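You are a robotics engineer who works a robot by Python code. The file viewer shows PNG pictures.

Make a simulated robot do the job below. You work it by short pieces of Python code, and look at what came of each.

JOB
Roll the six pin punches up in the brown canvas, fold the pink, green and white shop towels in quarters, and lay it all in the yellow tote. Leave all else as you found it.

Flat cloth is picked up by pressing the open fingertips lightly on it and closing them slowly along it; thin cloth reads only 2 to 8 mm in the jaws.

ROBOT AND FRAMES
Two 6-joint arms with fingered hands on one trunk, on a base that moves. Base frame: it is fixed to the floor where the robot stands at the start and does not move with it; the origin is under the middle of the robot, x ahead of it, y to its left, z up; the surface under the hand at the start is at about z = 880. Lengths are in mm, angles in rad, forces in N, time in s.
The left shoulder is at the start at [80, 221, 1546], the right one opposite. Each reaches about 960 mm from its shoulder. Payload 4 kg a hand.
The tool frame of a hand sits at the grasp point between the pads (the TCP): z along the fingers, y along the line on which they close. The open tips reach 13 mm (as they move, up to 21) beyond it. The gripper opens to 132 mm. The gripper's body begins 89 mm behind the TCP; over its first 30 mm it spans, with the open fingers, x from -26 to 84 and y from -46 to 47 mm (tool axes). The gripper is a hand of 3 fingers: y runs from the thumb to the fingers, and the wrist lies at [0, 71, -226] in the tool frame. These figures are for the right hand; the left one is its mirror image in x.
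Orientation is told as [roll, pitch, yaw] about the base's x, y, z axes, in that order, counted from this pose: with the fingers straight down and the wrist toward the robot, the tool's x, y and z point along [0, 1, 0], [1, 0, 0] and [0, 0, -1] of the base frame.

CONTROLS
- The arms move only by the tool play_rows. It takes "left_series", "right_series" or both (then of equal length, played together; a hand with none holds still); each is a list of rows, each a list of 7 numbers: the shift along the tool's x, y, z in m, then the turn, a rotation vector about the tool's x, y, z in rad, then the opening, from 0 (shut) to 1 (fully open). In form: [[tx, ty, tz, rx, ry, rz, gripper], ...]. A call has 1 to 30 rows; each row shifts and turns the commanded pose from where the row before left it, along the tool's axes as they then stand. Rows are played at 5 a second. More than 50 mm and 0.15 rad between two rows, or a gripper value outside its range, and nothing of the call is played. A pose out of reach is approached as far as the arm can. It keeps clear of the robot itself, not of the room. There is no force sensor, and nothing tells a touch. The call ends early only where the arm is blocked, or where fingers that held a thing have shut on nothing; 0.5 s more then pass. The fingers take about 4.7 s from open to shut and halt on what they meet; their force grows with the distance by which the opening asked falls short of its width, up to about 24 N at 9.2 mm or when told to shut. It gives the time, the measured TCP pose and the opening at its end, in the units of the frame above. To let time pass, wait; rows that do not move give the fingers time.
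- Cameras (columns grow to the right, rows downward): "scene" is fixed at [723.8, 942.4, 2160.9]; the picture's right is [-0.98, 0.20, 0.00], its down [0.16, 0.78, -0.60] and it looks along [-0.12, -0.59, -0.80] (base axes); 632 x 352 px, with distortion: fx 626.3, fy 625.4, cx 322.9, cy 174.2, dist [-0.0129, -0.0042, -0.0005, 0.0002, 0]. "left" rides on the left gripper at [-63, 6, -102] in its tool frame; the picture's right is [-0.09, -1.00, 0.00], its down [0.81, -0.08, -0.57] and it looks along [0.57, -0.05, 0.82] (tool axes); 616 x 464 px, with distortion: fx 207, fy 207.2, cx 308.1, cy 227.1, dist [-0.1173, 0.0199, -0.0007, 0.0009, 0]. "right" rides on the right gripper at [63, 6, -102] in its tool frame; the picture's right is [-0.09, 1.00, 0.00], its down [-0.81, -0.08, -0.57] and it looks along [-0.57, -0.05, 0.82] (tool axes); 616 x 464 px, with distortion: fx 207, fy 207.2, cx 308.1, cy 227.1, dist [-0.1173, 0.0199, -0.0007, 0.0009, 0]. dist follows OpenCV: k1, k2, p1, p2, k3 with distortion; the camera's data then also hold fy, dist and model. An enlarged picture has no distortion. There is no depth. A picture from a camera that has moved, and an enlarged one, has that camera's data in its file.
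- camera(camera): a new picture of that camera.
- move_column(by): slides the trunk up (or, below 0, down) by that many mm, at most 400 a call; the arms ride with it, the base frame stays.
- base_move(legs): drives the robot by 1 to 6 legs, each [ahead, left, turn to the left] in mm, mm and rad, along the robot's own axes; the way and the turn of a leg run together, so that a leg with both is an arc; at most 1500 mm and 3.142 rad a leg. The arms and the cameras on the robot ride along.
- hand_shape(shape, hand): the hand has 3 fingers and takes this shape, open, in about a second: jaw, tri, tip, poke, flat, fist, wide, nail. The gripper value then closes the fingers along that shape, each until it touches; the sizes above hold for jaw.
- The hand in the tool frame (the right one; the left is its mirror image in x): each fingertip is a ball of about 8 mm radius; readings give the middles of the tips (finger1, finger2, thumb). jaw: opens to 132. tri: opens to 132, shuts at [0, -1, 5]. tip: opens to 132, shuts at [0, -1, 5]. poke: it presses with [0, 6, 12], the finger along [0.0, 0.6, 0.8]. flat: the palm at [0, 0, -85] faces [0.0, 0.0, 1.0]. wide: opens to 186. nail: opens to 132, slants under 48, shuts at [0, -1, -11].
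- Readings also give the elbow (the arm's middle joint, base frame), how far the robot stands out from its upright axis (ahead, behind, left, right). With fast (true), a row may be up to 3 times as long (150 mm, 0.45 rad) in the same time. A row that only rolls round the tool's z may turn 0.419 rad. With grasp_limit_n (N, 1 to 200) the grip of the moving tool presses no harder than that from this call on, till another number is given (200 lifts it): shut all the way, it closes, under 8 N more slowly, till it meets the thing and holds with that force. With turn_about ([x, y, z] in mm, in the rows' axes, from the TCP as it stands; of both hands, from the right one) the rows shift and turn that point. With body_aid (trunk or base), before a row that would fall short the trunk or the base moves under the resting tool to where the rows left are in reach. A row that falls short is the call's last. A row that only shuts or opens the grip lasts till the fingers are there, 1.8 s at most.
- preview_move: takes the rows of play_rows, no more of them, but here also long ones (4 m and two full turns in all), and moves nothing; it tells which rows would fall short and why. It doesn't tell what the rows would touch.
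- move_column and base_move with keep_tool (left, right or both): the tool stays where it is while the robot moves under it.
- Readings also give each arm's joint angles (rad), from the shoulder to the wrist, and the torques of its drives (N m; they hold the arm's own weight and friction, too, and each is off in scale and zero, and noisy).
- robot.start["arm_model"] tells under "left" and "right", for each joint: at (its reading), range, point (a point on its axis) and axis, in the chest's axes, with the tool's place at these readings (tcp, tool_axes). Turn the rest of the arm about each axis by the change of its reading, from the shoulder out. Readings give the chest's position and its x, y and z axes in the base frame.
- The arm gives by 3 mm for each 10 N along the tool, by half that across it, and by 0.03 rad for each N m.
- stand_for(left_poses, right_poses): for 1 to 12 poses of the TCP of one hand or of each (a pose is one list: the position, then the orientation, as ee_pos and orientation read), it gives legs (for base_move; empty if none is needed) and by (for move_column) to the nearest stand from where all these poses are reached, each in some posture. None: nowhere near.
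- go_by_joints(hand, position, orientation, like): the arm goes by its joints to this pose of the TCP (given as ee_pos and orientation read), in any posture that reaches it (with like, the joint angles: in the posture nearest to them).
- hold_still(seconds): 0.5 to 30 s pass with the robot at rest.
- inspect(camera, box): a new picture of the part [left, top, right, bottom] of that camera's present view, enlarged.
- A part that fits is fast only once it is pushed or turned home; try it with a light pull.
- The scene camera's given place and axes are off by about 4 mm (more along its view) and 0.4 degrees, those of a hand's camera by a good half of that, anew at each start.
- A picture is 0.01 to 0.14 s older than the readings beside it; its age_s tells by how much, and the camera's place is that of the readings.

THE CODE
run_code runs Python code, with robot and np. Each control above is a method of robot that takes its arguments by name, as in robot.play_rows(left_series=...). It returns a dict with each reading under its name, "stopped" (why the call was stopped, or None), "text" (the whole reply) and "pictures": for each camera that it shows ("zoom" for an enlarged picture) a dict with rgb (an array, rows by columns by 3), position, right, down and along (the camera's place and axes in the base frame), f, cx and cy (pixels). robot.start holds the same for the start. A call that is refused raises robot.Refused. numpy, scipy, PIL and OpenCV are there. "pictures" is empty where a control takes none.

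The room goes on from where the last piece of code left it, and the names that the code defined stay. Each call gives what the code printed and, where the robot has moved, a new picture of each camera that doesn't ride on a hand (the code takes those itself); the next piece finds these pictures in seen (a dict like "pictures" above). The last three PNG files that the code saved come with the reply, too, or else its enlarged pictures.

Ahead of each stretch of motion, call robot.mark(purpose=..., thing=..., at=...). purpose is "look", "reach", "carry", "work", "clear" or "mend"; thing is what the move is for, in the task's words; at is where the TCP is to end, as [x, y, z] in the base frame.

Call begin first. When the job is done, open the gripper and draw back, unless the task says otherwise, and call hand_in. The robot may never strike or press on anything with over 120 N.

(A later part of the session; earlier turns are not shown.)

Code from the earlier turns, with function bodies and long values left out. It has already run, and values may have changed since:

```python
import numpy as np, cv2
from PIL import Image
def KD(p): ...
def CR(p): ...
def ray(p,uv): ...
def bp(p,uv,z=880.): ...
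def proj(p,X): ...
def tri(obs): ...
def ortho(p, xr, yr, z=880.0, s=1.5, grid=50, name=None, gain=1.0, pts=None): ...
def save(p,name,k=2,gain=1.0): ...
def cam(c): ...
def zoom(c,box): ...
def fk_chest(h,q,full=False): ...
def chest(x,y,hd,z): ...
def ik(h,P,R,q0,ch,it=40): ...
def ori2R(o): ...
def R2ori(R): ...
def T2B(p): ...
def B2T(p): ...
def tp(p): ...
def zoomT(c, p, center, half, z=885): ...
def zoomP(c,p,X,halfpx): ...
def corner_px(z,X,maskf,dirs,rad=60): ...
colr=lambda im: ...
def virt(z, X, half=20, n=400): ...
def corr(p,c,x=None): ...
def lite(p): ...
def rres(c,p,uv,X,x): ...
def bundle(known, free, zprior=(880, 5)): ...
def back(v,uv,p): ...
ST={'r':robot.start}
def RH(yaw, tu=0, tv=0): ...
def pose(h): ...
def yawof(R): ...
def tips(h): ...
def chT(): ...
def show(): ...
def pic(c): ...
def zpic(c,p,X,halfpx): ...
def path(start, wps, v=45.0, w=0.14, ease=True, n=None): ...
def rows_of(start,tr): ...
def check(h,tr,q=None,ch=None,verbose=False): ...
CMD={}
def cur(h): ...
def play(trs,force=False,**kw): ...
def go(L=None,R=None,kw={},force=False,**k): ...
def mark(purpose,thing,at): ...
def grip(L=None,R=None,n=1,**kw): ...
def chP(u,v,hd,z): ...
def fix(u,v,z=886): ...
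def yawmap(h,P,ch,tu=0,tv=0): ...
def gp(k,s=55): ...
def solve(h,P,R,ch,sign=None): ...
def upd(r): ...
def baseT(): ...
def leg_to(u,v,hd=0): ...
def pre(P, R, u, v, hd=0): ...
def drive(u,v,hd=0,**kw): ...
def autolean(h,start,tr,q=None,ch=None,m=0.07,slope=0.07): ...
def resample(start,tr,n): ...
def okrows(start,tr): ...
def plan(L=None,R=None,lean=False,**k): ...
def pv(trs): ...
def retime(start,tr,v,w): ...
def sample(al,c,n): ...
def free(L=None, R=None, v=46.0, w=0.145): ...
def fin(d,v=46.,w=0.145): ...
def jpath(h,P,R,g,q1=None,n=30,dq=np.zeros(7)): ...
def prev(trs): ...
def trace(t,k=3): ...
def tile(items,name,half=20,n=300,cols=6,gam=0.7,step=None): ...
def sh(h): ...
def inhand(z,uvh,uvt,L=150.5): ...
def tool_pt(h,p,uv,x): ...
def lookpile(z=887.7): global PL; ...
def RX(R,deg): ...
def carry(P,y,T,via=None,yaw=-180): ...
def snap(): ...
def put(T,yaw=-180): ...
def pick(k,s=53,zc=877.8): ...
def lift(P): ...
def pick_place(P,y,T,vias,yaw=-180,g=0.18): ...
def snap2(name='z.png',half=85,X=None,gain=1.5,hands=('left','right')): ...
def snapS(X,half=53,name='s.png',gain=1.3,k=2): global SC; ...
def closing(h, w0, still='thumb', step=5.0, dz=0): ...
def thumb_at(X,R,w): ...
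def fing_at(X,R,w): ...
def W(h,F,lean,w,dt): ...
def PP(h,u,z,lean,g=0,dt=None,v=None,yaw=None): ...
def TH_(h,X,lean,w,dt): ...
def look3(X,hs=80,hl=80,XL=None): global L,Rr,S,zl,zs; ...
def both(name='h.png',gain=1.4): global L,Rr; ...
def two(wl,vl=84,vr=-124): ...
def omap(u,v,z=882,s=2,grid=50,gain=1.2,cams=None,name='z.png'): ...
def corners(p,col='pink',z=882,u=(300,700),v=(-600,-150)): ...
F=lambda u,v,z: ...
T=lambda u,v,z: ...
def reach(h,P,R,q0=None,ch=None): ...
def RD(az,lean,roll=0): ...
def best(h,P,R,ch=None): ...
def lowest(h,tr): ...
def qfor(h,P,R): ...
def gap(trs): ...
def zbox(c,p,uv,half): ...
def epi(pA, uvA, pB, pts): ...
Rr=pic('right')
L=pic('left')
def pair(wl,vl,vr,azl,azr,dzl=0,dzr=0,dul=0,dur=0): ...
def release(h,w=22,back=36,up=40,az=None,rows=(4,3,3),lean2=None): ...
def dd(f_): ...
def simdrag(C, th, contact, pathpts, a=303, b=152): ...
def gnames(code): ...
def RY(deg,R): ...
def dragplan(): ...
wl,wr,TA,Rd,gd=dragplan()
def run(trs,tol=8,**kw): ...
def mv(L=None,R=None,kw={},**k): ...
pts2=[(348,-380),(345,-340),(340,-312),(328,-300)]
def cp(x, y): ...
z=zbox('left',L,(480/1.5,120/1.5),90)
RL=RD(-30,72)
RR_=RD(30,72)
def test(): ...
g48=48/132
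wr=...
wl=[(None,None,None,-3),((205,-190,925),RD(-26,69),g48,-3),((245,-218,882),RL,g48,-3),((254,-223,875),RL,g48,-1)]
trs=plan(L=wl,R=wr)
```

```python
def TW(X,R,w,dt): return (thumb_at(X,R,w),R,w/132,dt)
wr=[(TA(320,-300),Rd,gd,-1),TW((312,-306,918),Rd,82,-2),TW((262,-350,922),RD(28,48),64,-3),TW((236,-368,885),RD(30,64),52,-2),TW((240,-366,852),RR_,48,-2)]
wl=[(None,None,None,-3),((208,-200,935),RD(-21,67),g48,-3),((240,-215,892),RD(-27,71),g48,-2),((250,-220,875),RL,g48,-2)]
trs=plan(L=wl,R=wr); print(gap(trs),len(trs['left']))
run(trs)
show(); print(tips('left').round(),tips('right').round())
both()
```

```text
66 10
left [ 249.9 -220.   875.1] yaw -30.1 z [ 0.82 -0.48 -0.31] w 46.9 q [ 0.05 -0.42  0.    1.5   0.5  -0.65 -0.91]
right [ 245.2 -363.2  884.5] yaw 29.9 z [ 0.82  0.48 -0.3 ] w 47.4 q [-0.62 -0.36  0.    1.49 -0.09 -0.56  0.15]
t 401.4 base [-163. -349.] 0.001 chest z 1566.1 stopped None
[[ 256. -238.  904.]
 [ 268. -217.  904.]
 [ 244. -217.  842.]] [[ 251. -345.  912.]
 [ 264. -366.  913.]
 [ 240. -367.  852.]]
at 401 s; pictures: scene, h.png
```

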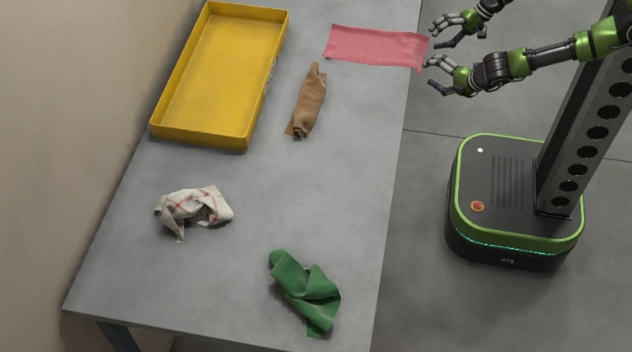

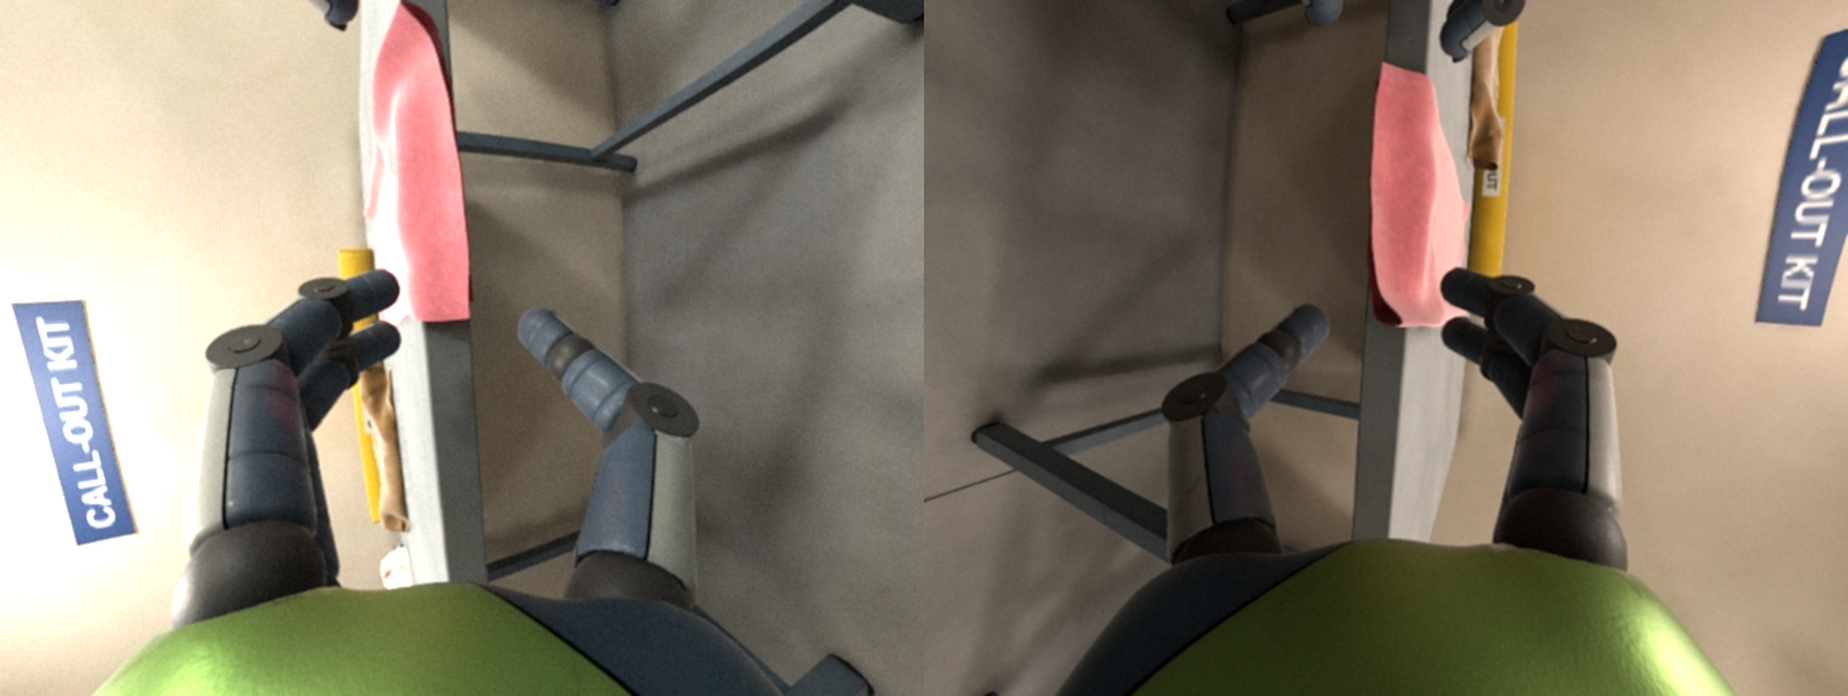

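```python
print(tri([cp(469,319),cp(1383,63)]))
print(tri([cp(402,2),cp(1395,325)]))
for x,y in ((424,322),(430,450),(1406,330),(1398,450),(1424,50)):
    c_,uv=cp(x,y); print((x,y),bp(c_,uv,879.7).round(1))
za=zbox('left',L,(440/1.5,280/1.5),50); zb=zbox('right',Rr,((1400-924)/1.5,290/1.5),50)
def side(zs,name='z.png',gain=1.6):
    Image.fromarray(np.clip(np.hstack([z_['rgb'] for z_ in zs])*gain,0,255).astype(np.uint8)).save(name)
side([za,zb])
```

```text
(array([ 285.70115408, -220.15915929,  857.54988061]), [np.float64(0.5815411809604948), np.float64(0.5815411809605511)])
(array([ 269.26502675, -365.44021708,  882.03151935]), [np.float64(0.7553755507663561), np.float64(0.7553755507666311)])
(424, 322) [ 289.1 -220.6  879.7]
(430, 450) [ 308.4 -143.6  879.7]
(1406, 330) [ 298.3 -369.7  879.7]
(1398, 450) [ 303.3 -446.3  879.7]
(1424, 50) [ 291.8 -211.2  879.7]
at 401 s; pictures: z.png
```

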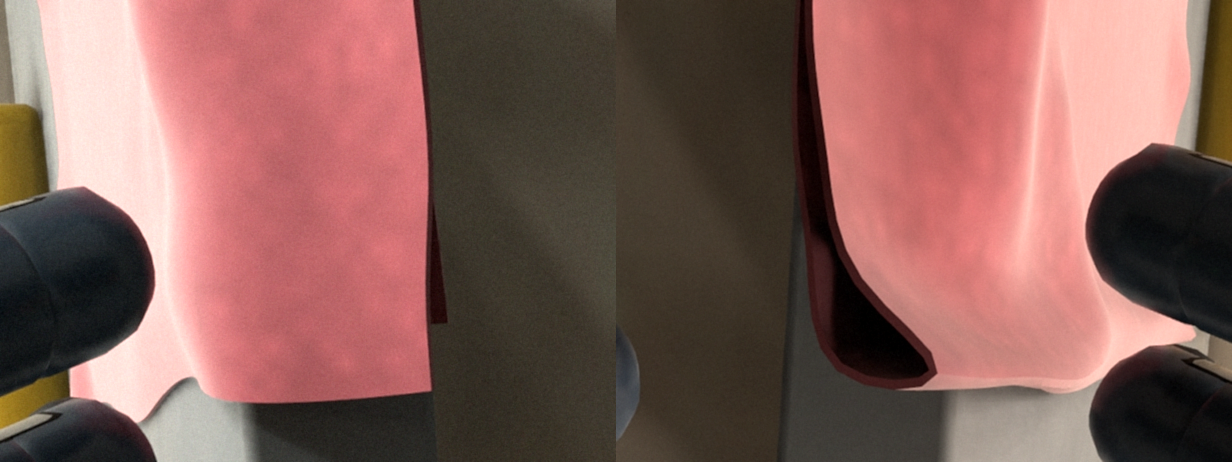

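```python
mark('reach','pink shop towel',(291,-345,886))
wl=[TW((276,-237,835),RL,56,-2),TW((293,-244,838),RL,56,-2),TW((290,-244,860),RL,42,-2),TW((292,-244,873),RL,30,-2)]
wr=[TW((272,-350,846),RR_,54,-2),TW((290,-345,850),RR_,52,-2),TW((289,-345,863),RR_,42,-2),TW((290,-345,873),RR_,30,-2)]
mv(L=wl,R=wr)
show(); print(tips('left').round(),tips('right').round())
both()
za=zbox('left',L,(308,205),60); zb=zbox('right',Rr,(308,205),60); side([za,zb])
```

```text
left [ 295.2 -245.7  896.7] yaw -30.0 z [ 0.82 -0.47 -0.31] w 29.4 q [-0.08 -0.35  0.    1.52  0.36 -0.69 -0.66]
right [ 292.8 -343.5  896.2] yaw 29.9 z [ 0.82  0.48 -0.31] w 30.4 q [-0.57 -0.26  0.    1.45 -0.04 -0.63  0.07]
t 403.8 base [-164. -349.] 0.001 chest z 1566.1 stopped None
[[ 298. -261.  916.]
 [ 310. -240.  916.]
 [ 293. -244.  876.]] [[ 297. -327.  916.]
 [ 310. -347.  916.]
 [ 290. -345.  872.]]
at 404 s; pictures: scene, h.png, z.png
```

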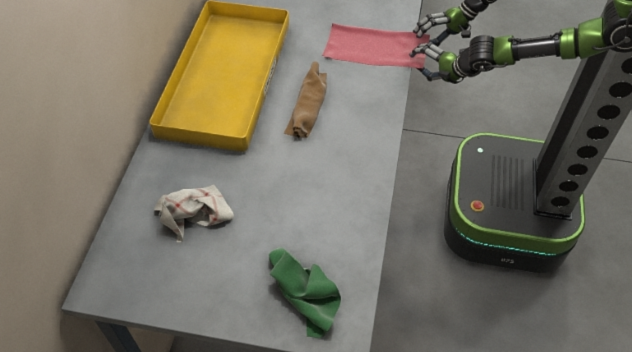

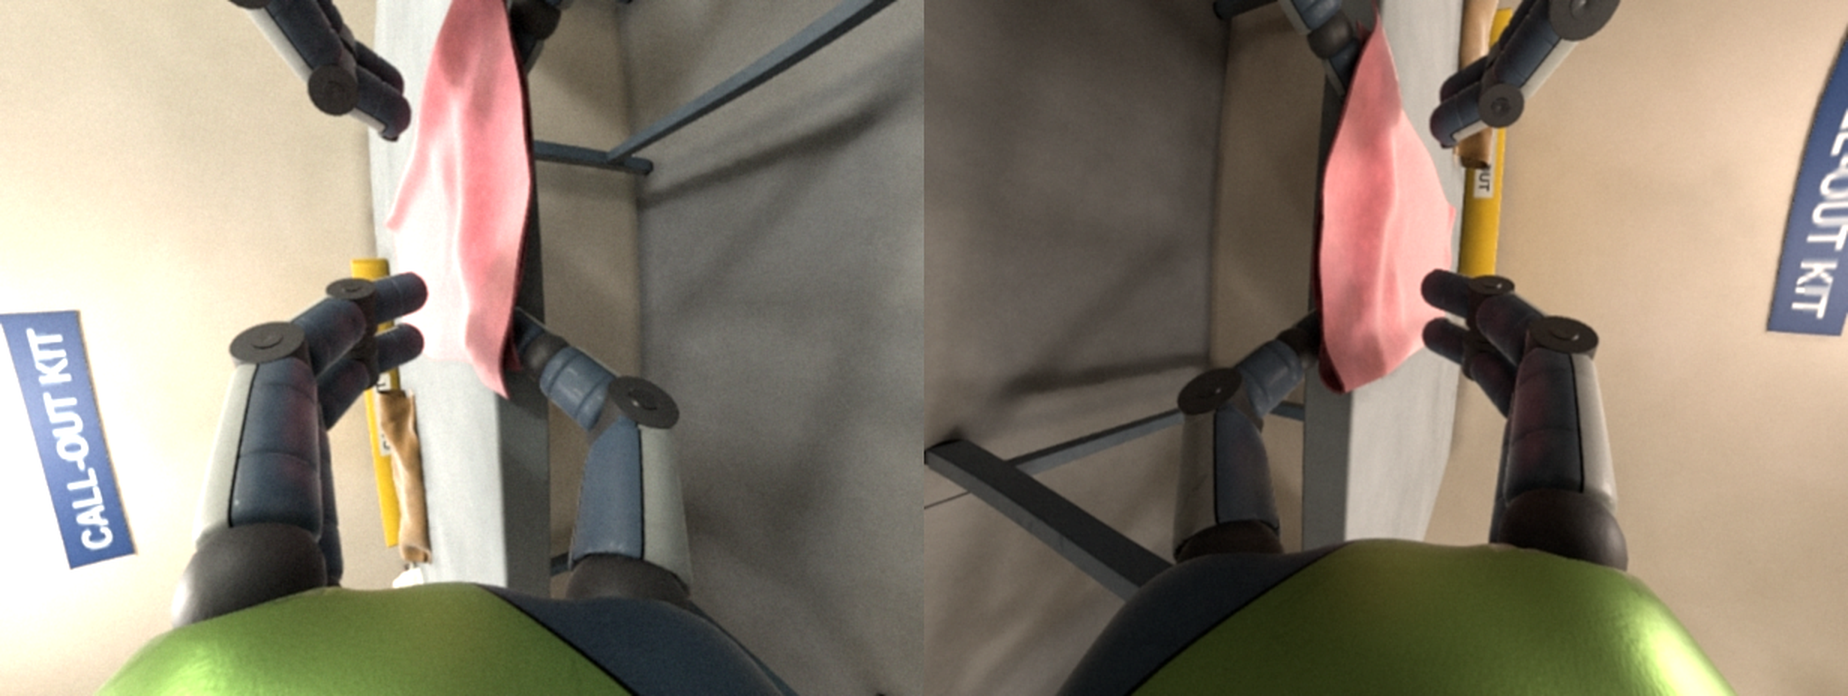

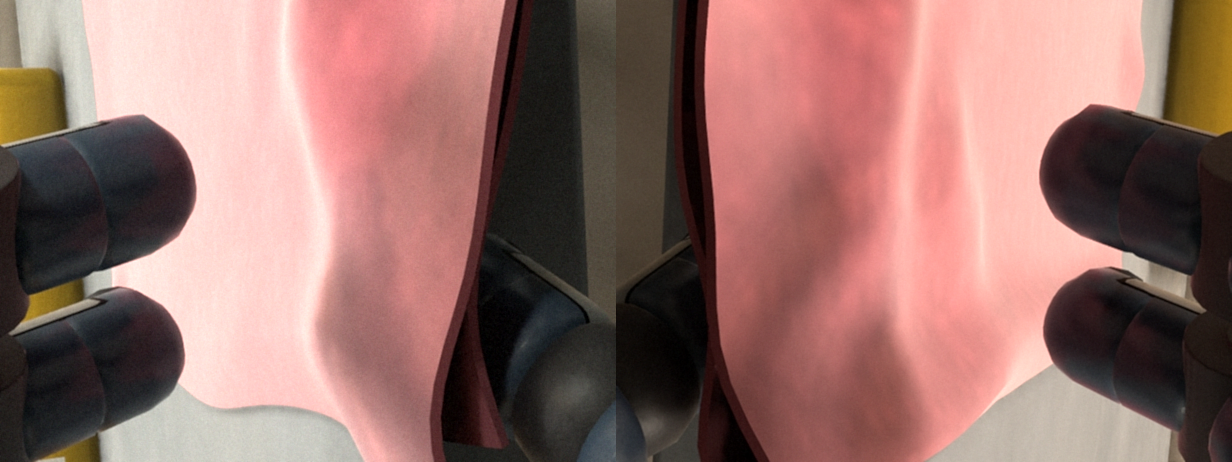

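```python
mark('work','pink shop towel',(222,-345,1012))
def shutw(X,R,w0): return [TW(X,R,w0*0.5,-2),(thumb_at(X,R,4),R,0,-2),(None,None,0,-3)]
mv(L=shutw((291,-244,877),RL,30),R=shutw((290,-345,877),RR_,30))
show()
def foldw(pts,vl=-245.5,vr=-343.5,dul=0,dur=0,dzl=0,dzr=0):
    return dict(L=[((u+dul,vl,z+dzl),RY(th,RL),g,dt) for u,z,th,g,dt in pts],R=[((u+dur,vr,z+dzr),RY(th,RR_),g,dt) for u,z,th,g,dt in pts])
if max(ST['r']['left_grip_width'],ST['r']['right_grip_width'])<12:
    mv(**foldw([(280,905,4,0,-2),(250,960,16,0,-3),(224,1012,26,0,-4)]))
show()
both(); S=pic('scene'); omap((200,650),(-480,-120),cams=[L,Rr,S],s=1.5)
```

```text
left [ 291.  -244.1  888.8] yaw -30.1 z [ 0.82 -0.48 -0.31] w 0.0 q [-0.08 -0.35  0.    1.5   0.38 -0.67 -0.68]
right [ 289.5 -344.9  888.5] yaw 29.9 z [ 0.82  0.48 -0.31] w 0.0 q [-0.57 -0.26  0.    1.42 -0.04 -0.61  0.07]
t 405.8 base [-164. -349.] 0.001 chest z 1566.1 stopped None
left [ 224.  -245.8 1012.5] yaw -13.0 z [ 0.61 -0.47 -0.64] w 0.0 q [-0.08 -0.45  0.    2.12  0.26 -1.6  -0.35]
right [ 224.4 -343.3 1011.9] yaw 13.4 z [ 0.6   0.48 -0.64] w 0.0 q [-0.55 -0.35  0.    2.05  0.21 -1.52  0.09]
t 408.5 base [-164. -349.] 0.001 chest z 1566.1 stopped None
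at 408 s; pictures: scene, h.png, _o.png, z.png
```

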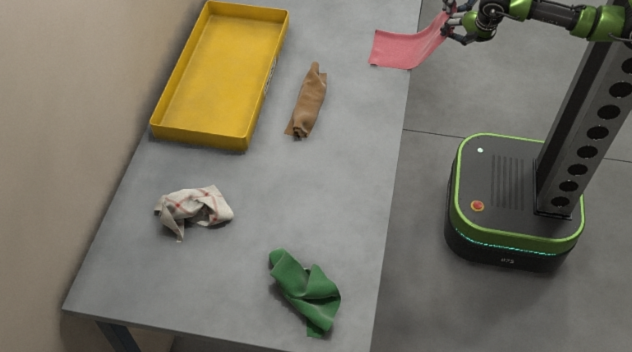

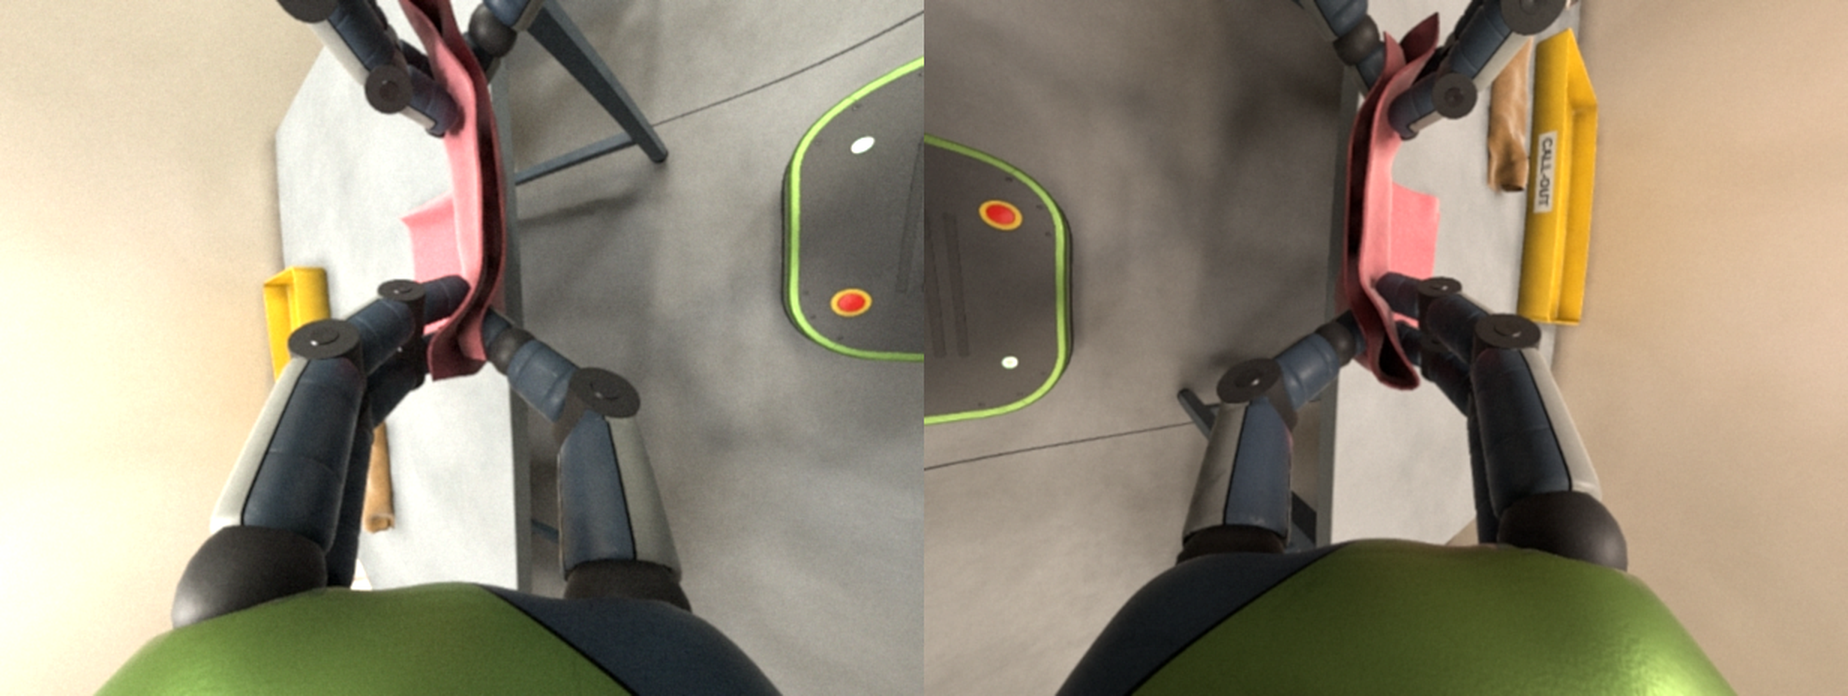

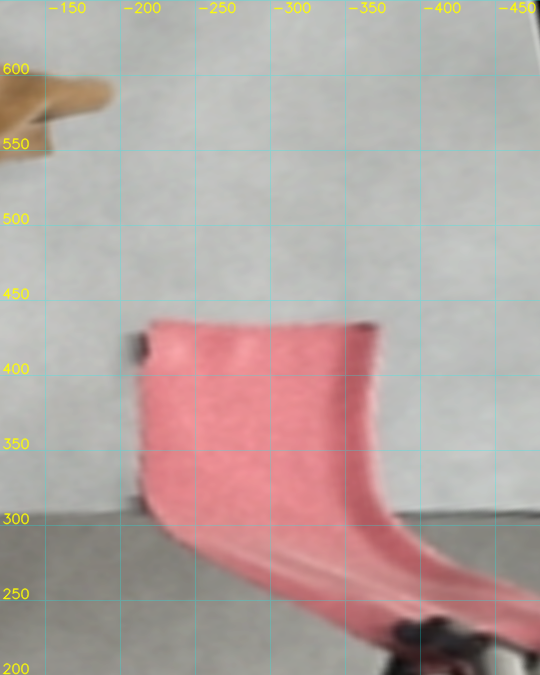

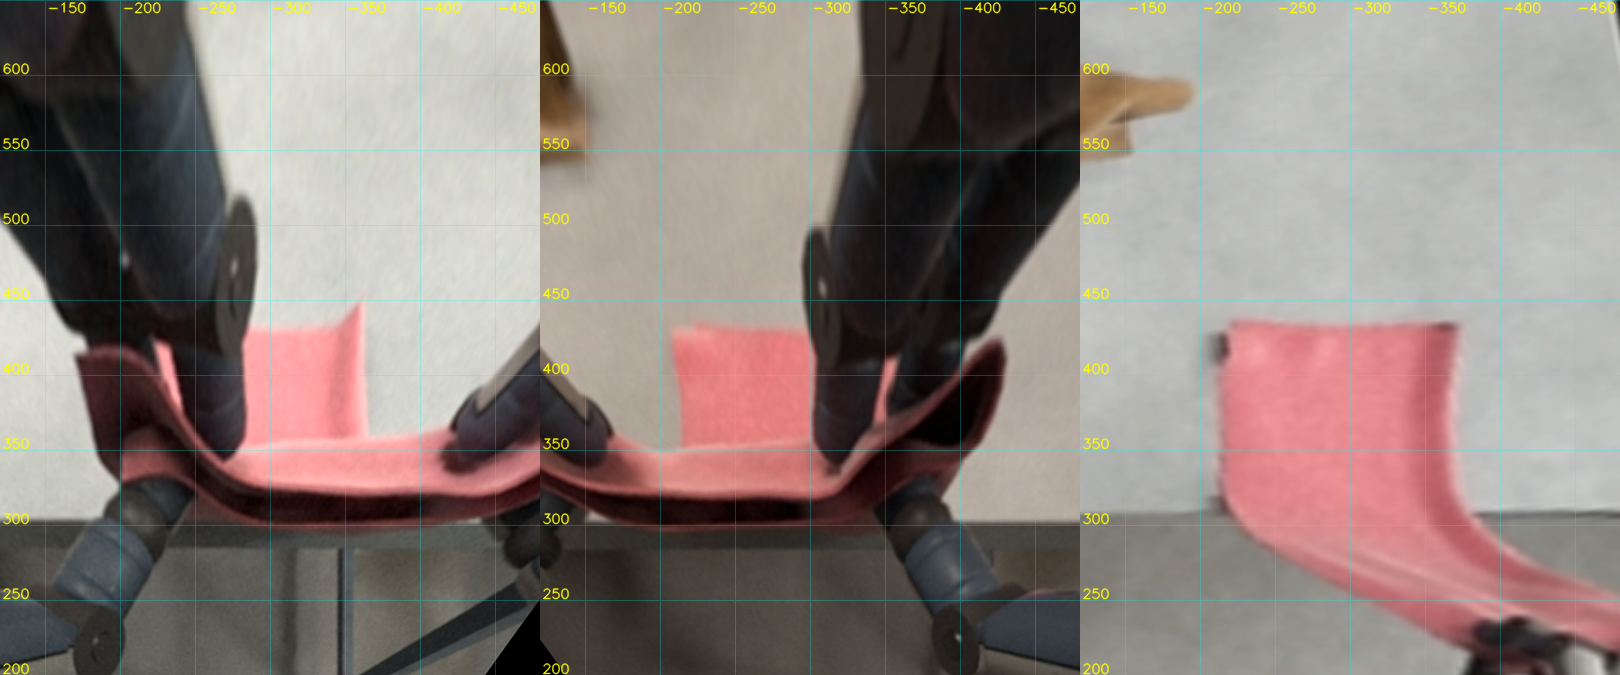

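```python
mark('work','pink shop towel',(380,-337,950))
mv(**foldw([(214,1020,26,0,-1),(245,1032,28,0,-2),(290,1027,30,0,-2),(342,996,37,0,-3),(376,955,47,0,-2)],vl=-239,vr=-337))
show()
both(); S=pic('scene'); omap((200,520),(-450,-130),cams=[L,Rr,S],s=1.8)
snapS((350,-290,910),half=60)
```

```text
left [ 376.8 -239.4  954.1] yaw -10.3 z [ 0.33 -0.47 -0.81] w 0.0 q [-0.03  0.17  0.    1.42  0.29 -1.89 -0.34]
right [ 375.7 -336.4  954.8] yaw 10.1 z [ 0.33  0.48 -0.81] w 0.0 q [-0.31  0.23  0.    1.34  0.36 -1.78 -0.07]
t 412.0 base [-163. -349.] 0.001 chest z 1566.1 stopped None
at 412 s; pictures: scene, _o.png, z.png, s.png
```

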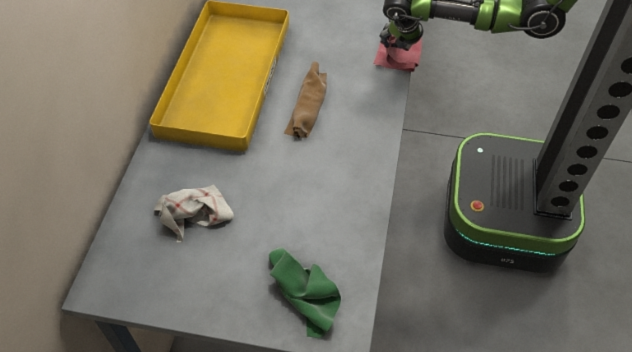

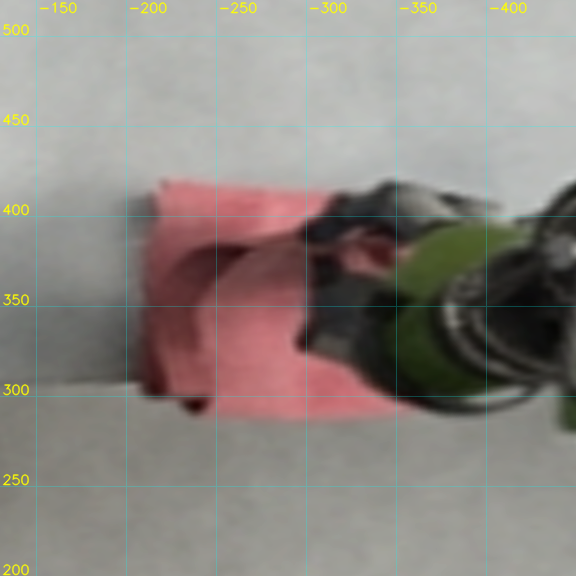

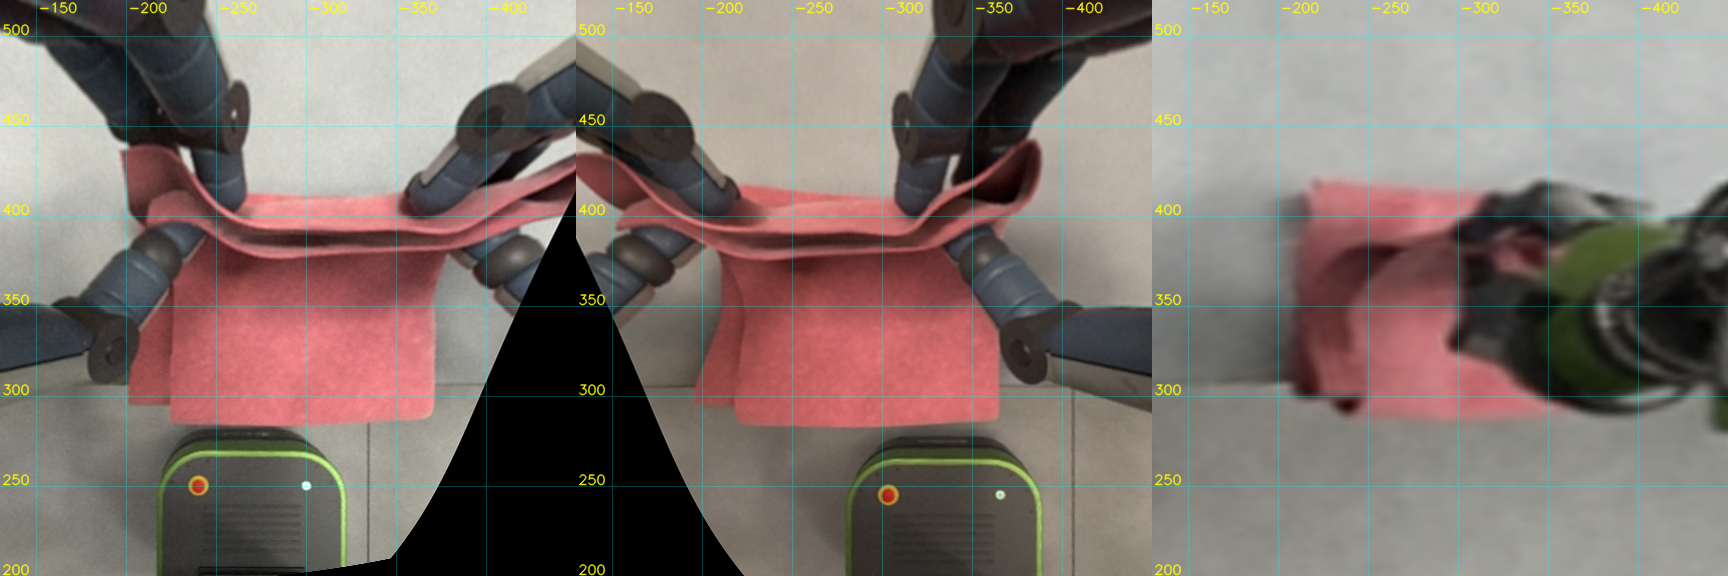

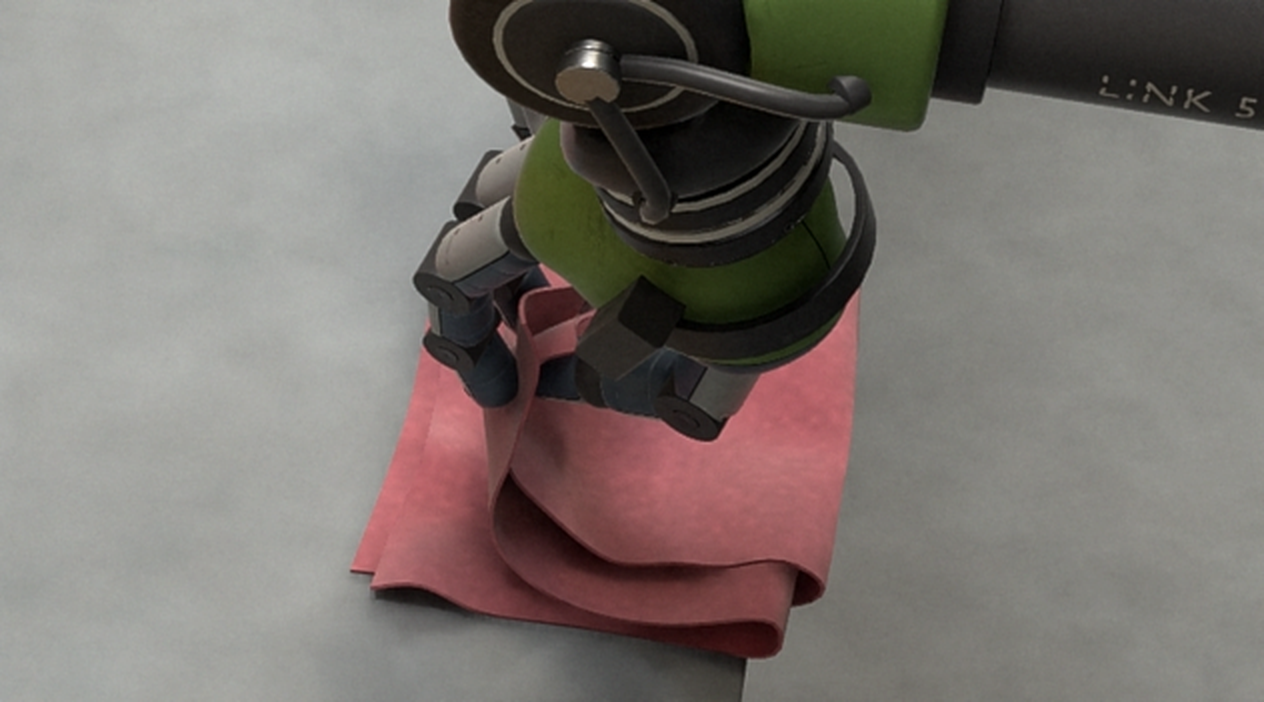

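```python
mark('mend','pink shop towel',(350,-335,955))
mv(**foldw([(335,988,38,0,-2),(296,1002,32,0,-2),(296,1000,32,0,-1),(318,990,36,0,-2),(349,955,47,0,-2)],vl=-237,vr=-335))
show()
both(); S=pic('scene'); omap((200,520),(-450,-130),cams=[L,Rr,S],s=1.8)
snapS((350,-290,910),half=60)
```

```text
left [ 349.7 -237.5  954.5] yaw -10.1 z [ 0.33 -0.47 -0.82] w 0.0 q [-0.02  0.09  0.    1.52  0.29 -1.91 -0.33]
right [ 349.1 -334.7  954.1] yaw 10.0 z [ 0.34  0.47 -0.81] w 0.0 q [-0.33  0.16  0.    1.44  0.36 -1.79 -0.04]
t 415.2 base [-163. -349.] 0.001 chest z 1566.1 stopped None
at 415 s; pictures: scene, _o.png, z.png, s.png
```

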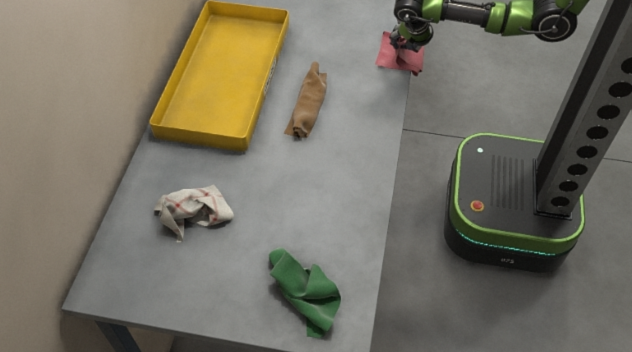

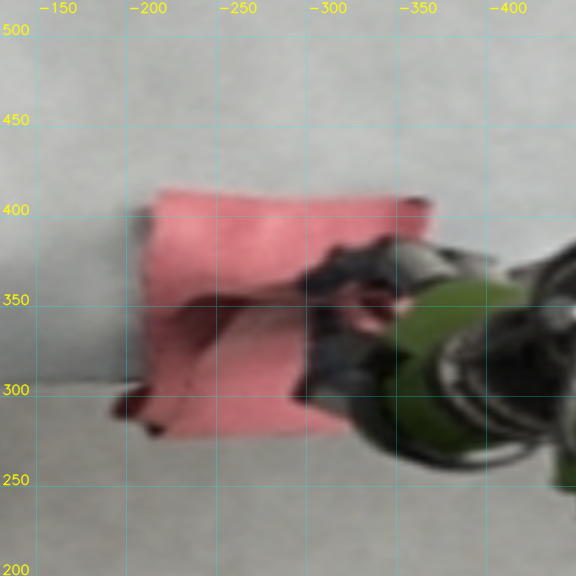

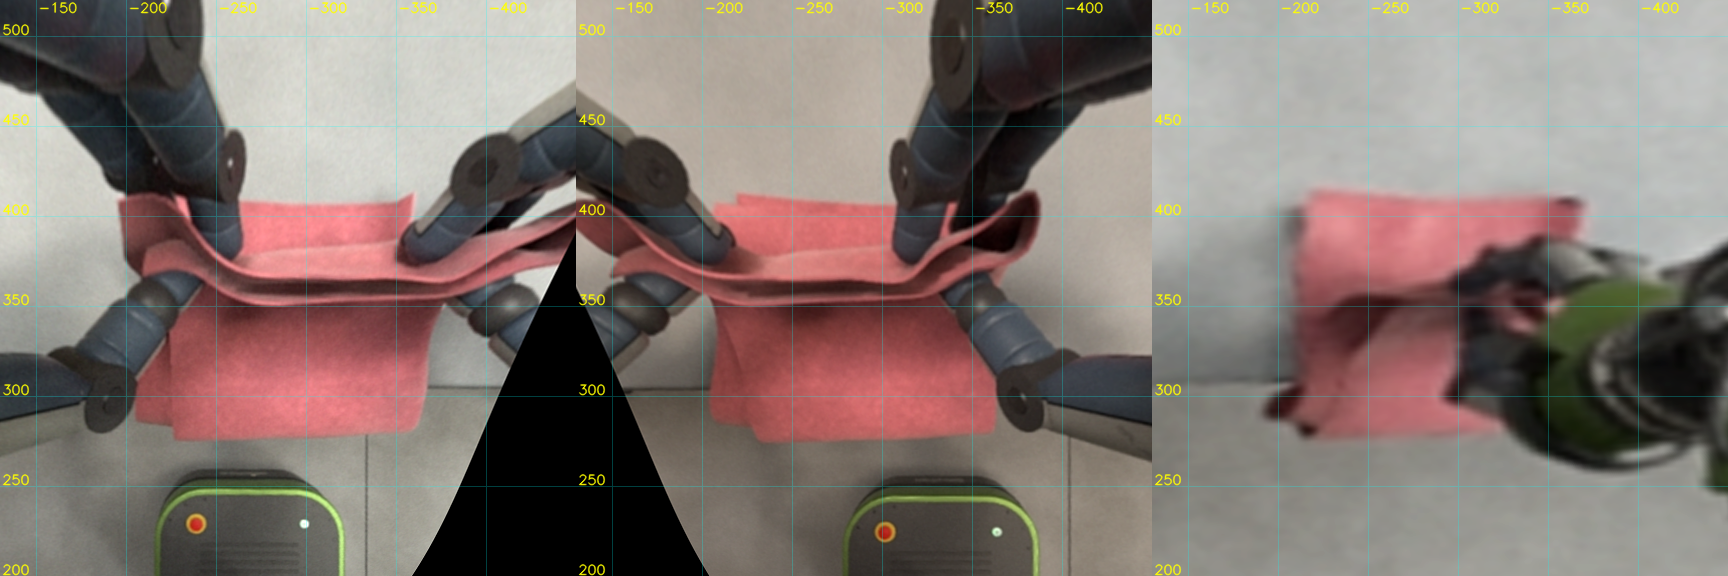

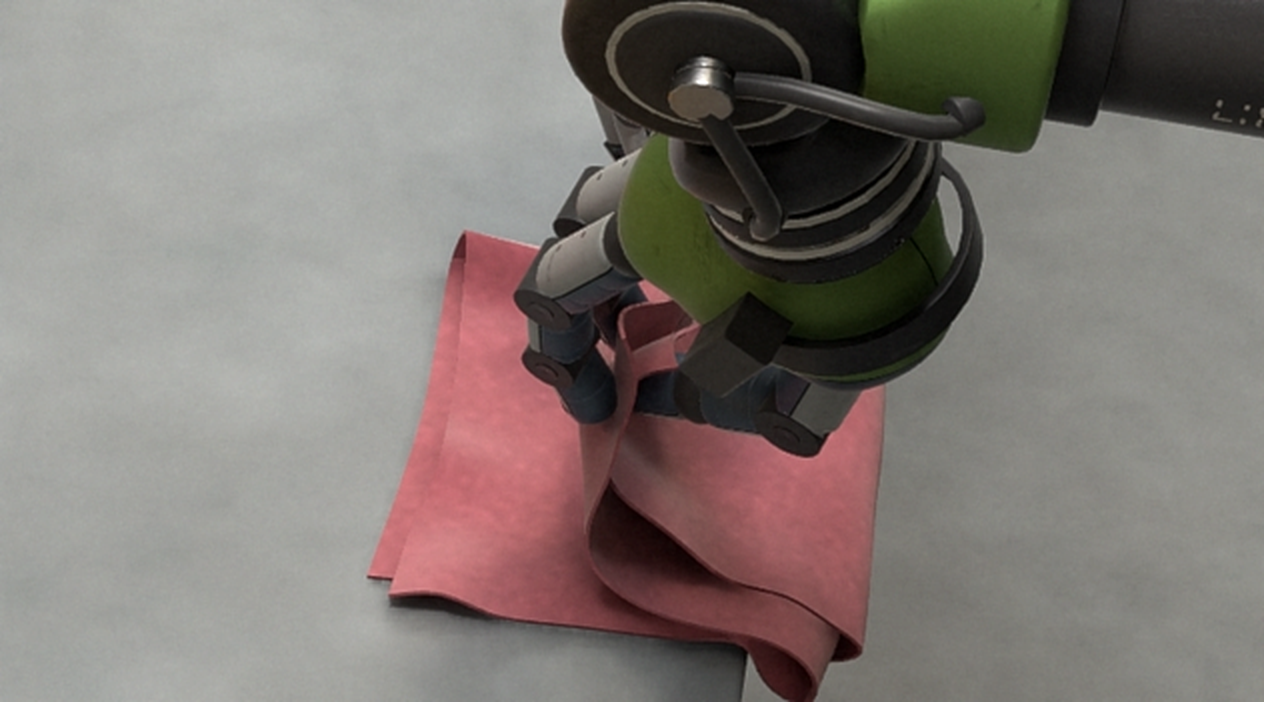

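```python
mark('work','pink shop towel',(378,-335,913))
d_=foldw([(366,932,55,0,-2),(378,913,62,0,-2)],vl=-236,vr=-334)
for k_ in 'LR':
    P_,R_,_,_=d_[k_][-1]; X_=np.array(P_)+R_@[0,-8.7,4.2]
    d_[k_]+=[TW(X_+[3,0,1],R_,30,-4)]
mv(**d_)
show(); print(tips('left').round(),tips('right').round())
both(); S=pic('scene'); omap((200,520),(-450,-130),cams=[L,Rr,S],s=1.8)
snapS((350,-290,910),half=60)
```

```text
left [ 395.4 -238.7  917.2] yaw -9.1 z [ 0.11 -0.48 -0.87] w 28.5 q [-0.02  0.43  0.    0.93  0.3  -1.92 -0.33]
right [ 394.9 -331.9  917.3] yaw 9.0 z [ 0.12  0.48 -0.87] w 30.1 q [-0.28  0.51  0.    0.8   0.42 -1.78 -0.11]
t 418.2 base [-164. -349.] 0.001 chest z 1566.1 stopped None
[[ 416. -255.  923.]
 [ 421. -234.  912.]
 [ 373. -237.  908.]] [[ 415. -315.  923.]
 [ 420. -336.  913.]
 [ 372. -333.  909.]]
at 418 s; pictures: scene, _o.png, z.png, s.png
```

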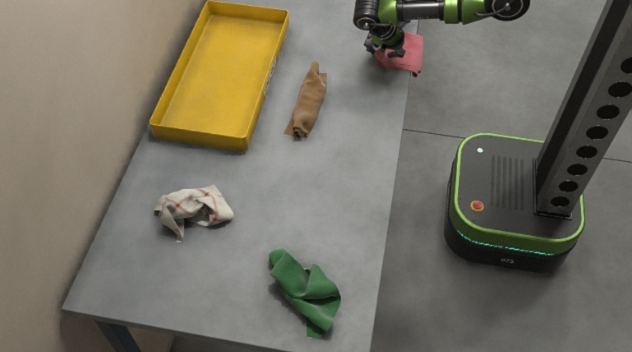

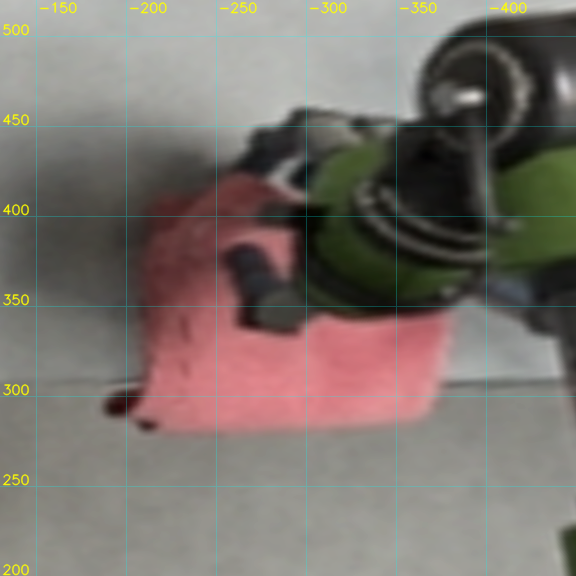

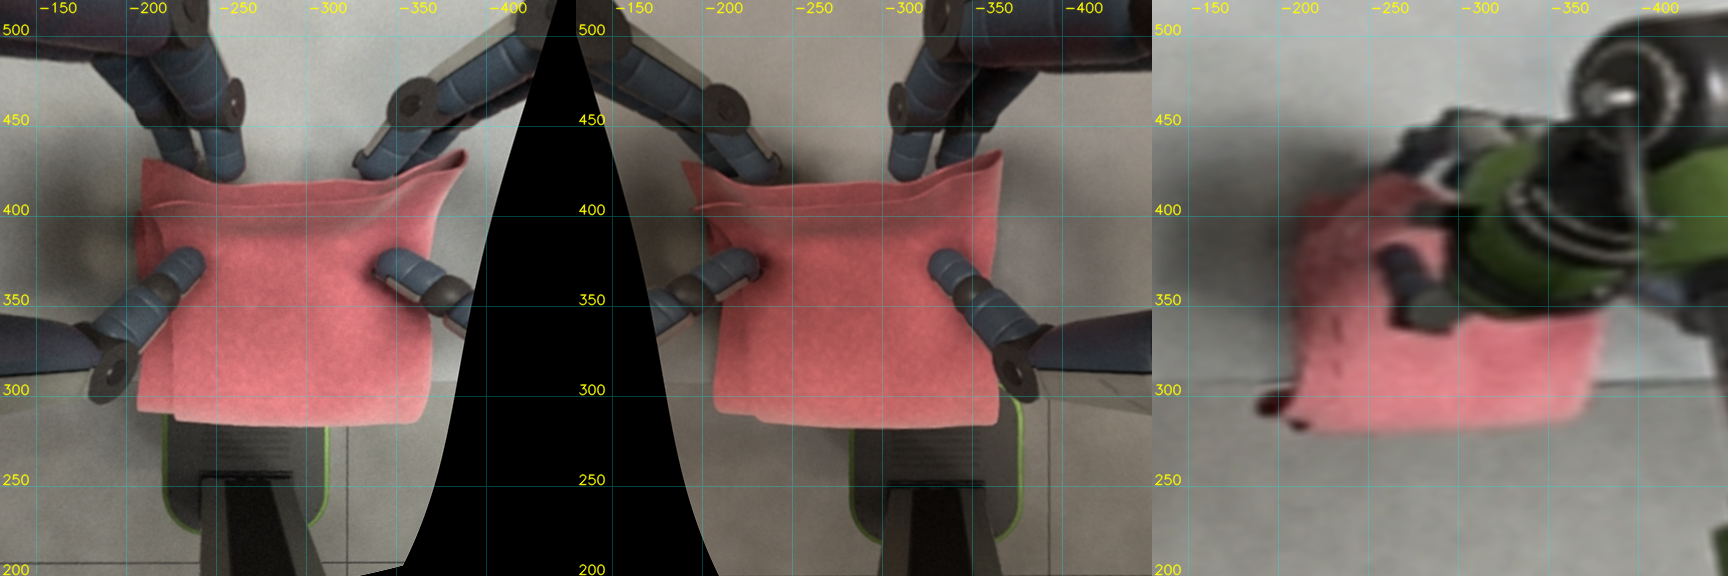

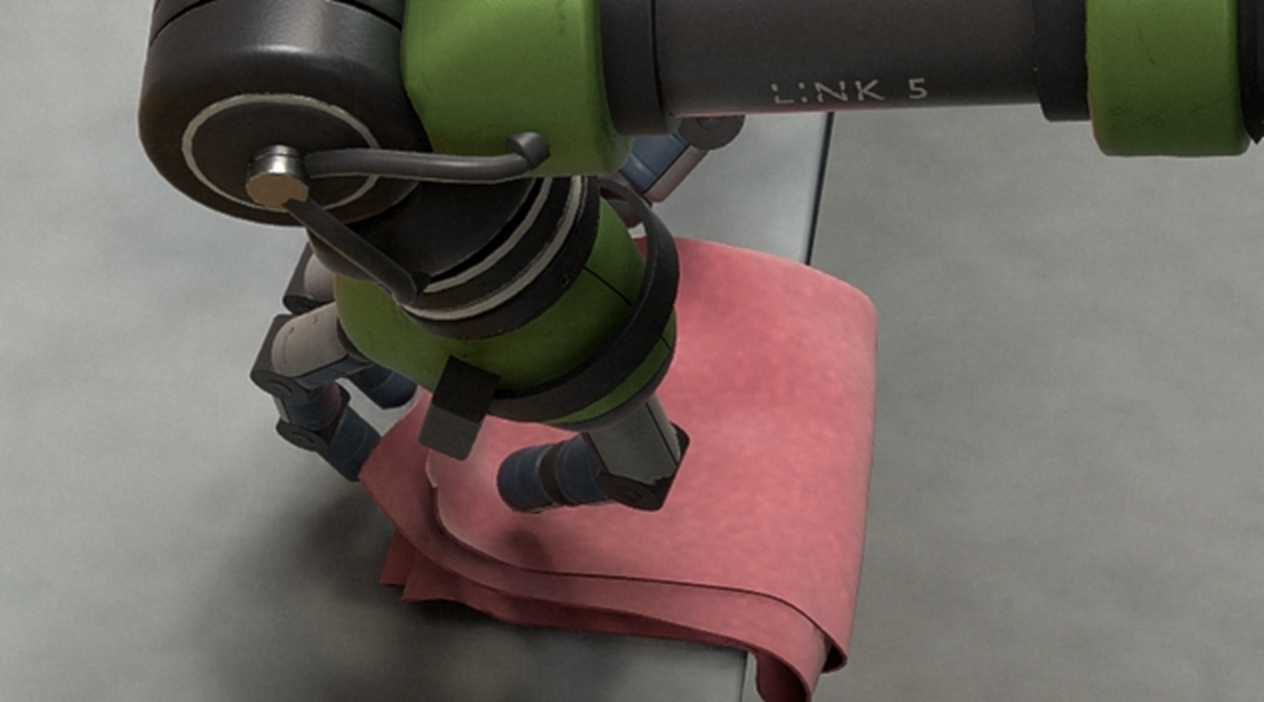

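```python
mark('clear','pink shop towel',(380,-345,975))
def thw(X,Ra,dv):
    X=np.array(X,float)
    return [TW(X+[1,0,-6],RY(54,Ra),50,-3),TW(X+[2,0,-13],RY(48,Ra),56,-2),TW(X+[14,0,-13],RY(48,Ra),56,-2),TW(X+[12,dv*0.3,10],RY(44,Ra),56,-2),TW(X+[-10,dv,50],RY(34,Ra),56,-2)]
mv(L=thw((373,-237,908),RL,25),R=thw((372,-333,908),RR_,-25))
show()
both(); S=pic('scene'); omap((200,520),(-450,-130),cams=[L,Rr,S],s=1.8)
snapS((350,-290,910),half=60)
```

```text
left [ 388.1 -215.7  984.8] yaw -11.8 z [ 0.51 -0.47 -0.72] w 56.2 q [ 0.03  0.06  0.    1.62  0.27 -1.78 -0.43]
right [ 386.2 -354.8  984.4] yaw 11.7 z [ 0.51  0.48 -0.72] w 56.3 q [-0.3   0.11  0.    1.56  0.29 -1.68 -0.12]
t 421.8 base [-164. -349.] 0.001 chest z 1566.1 stopped None
at 422 s; pictures: scene, _o.png, z.png, s.png
```

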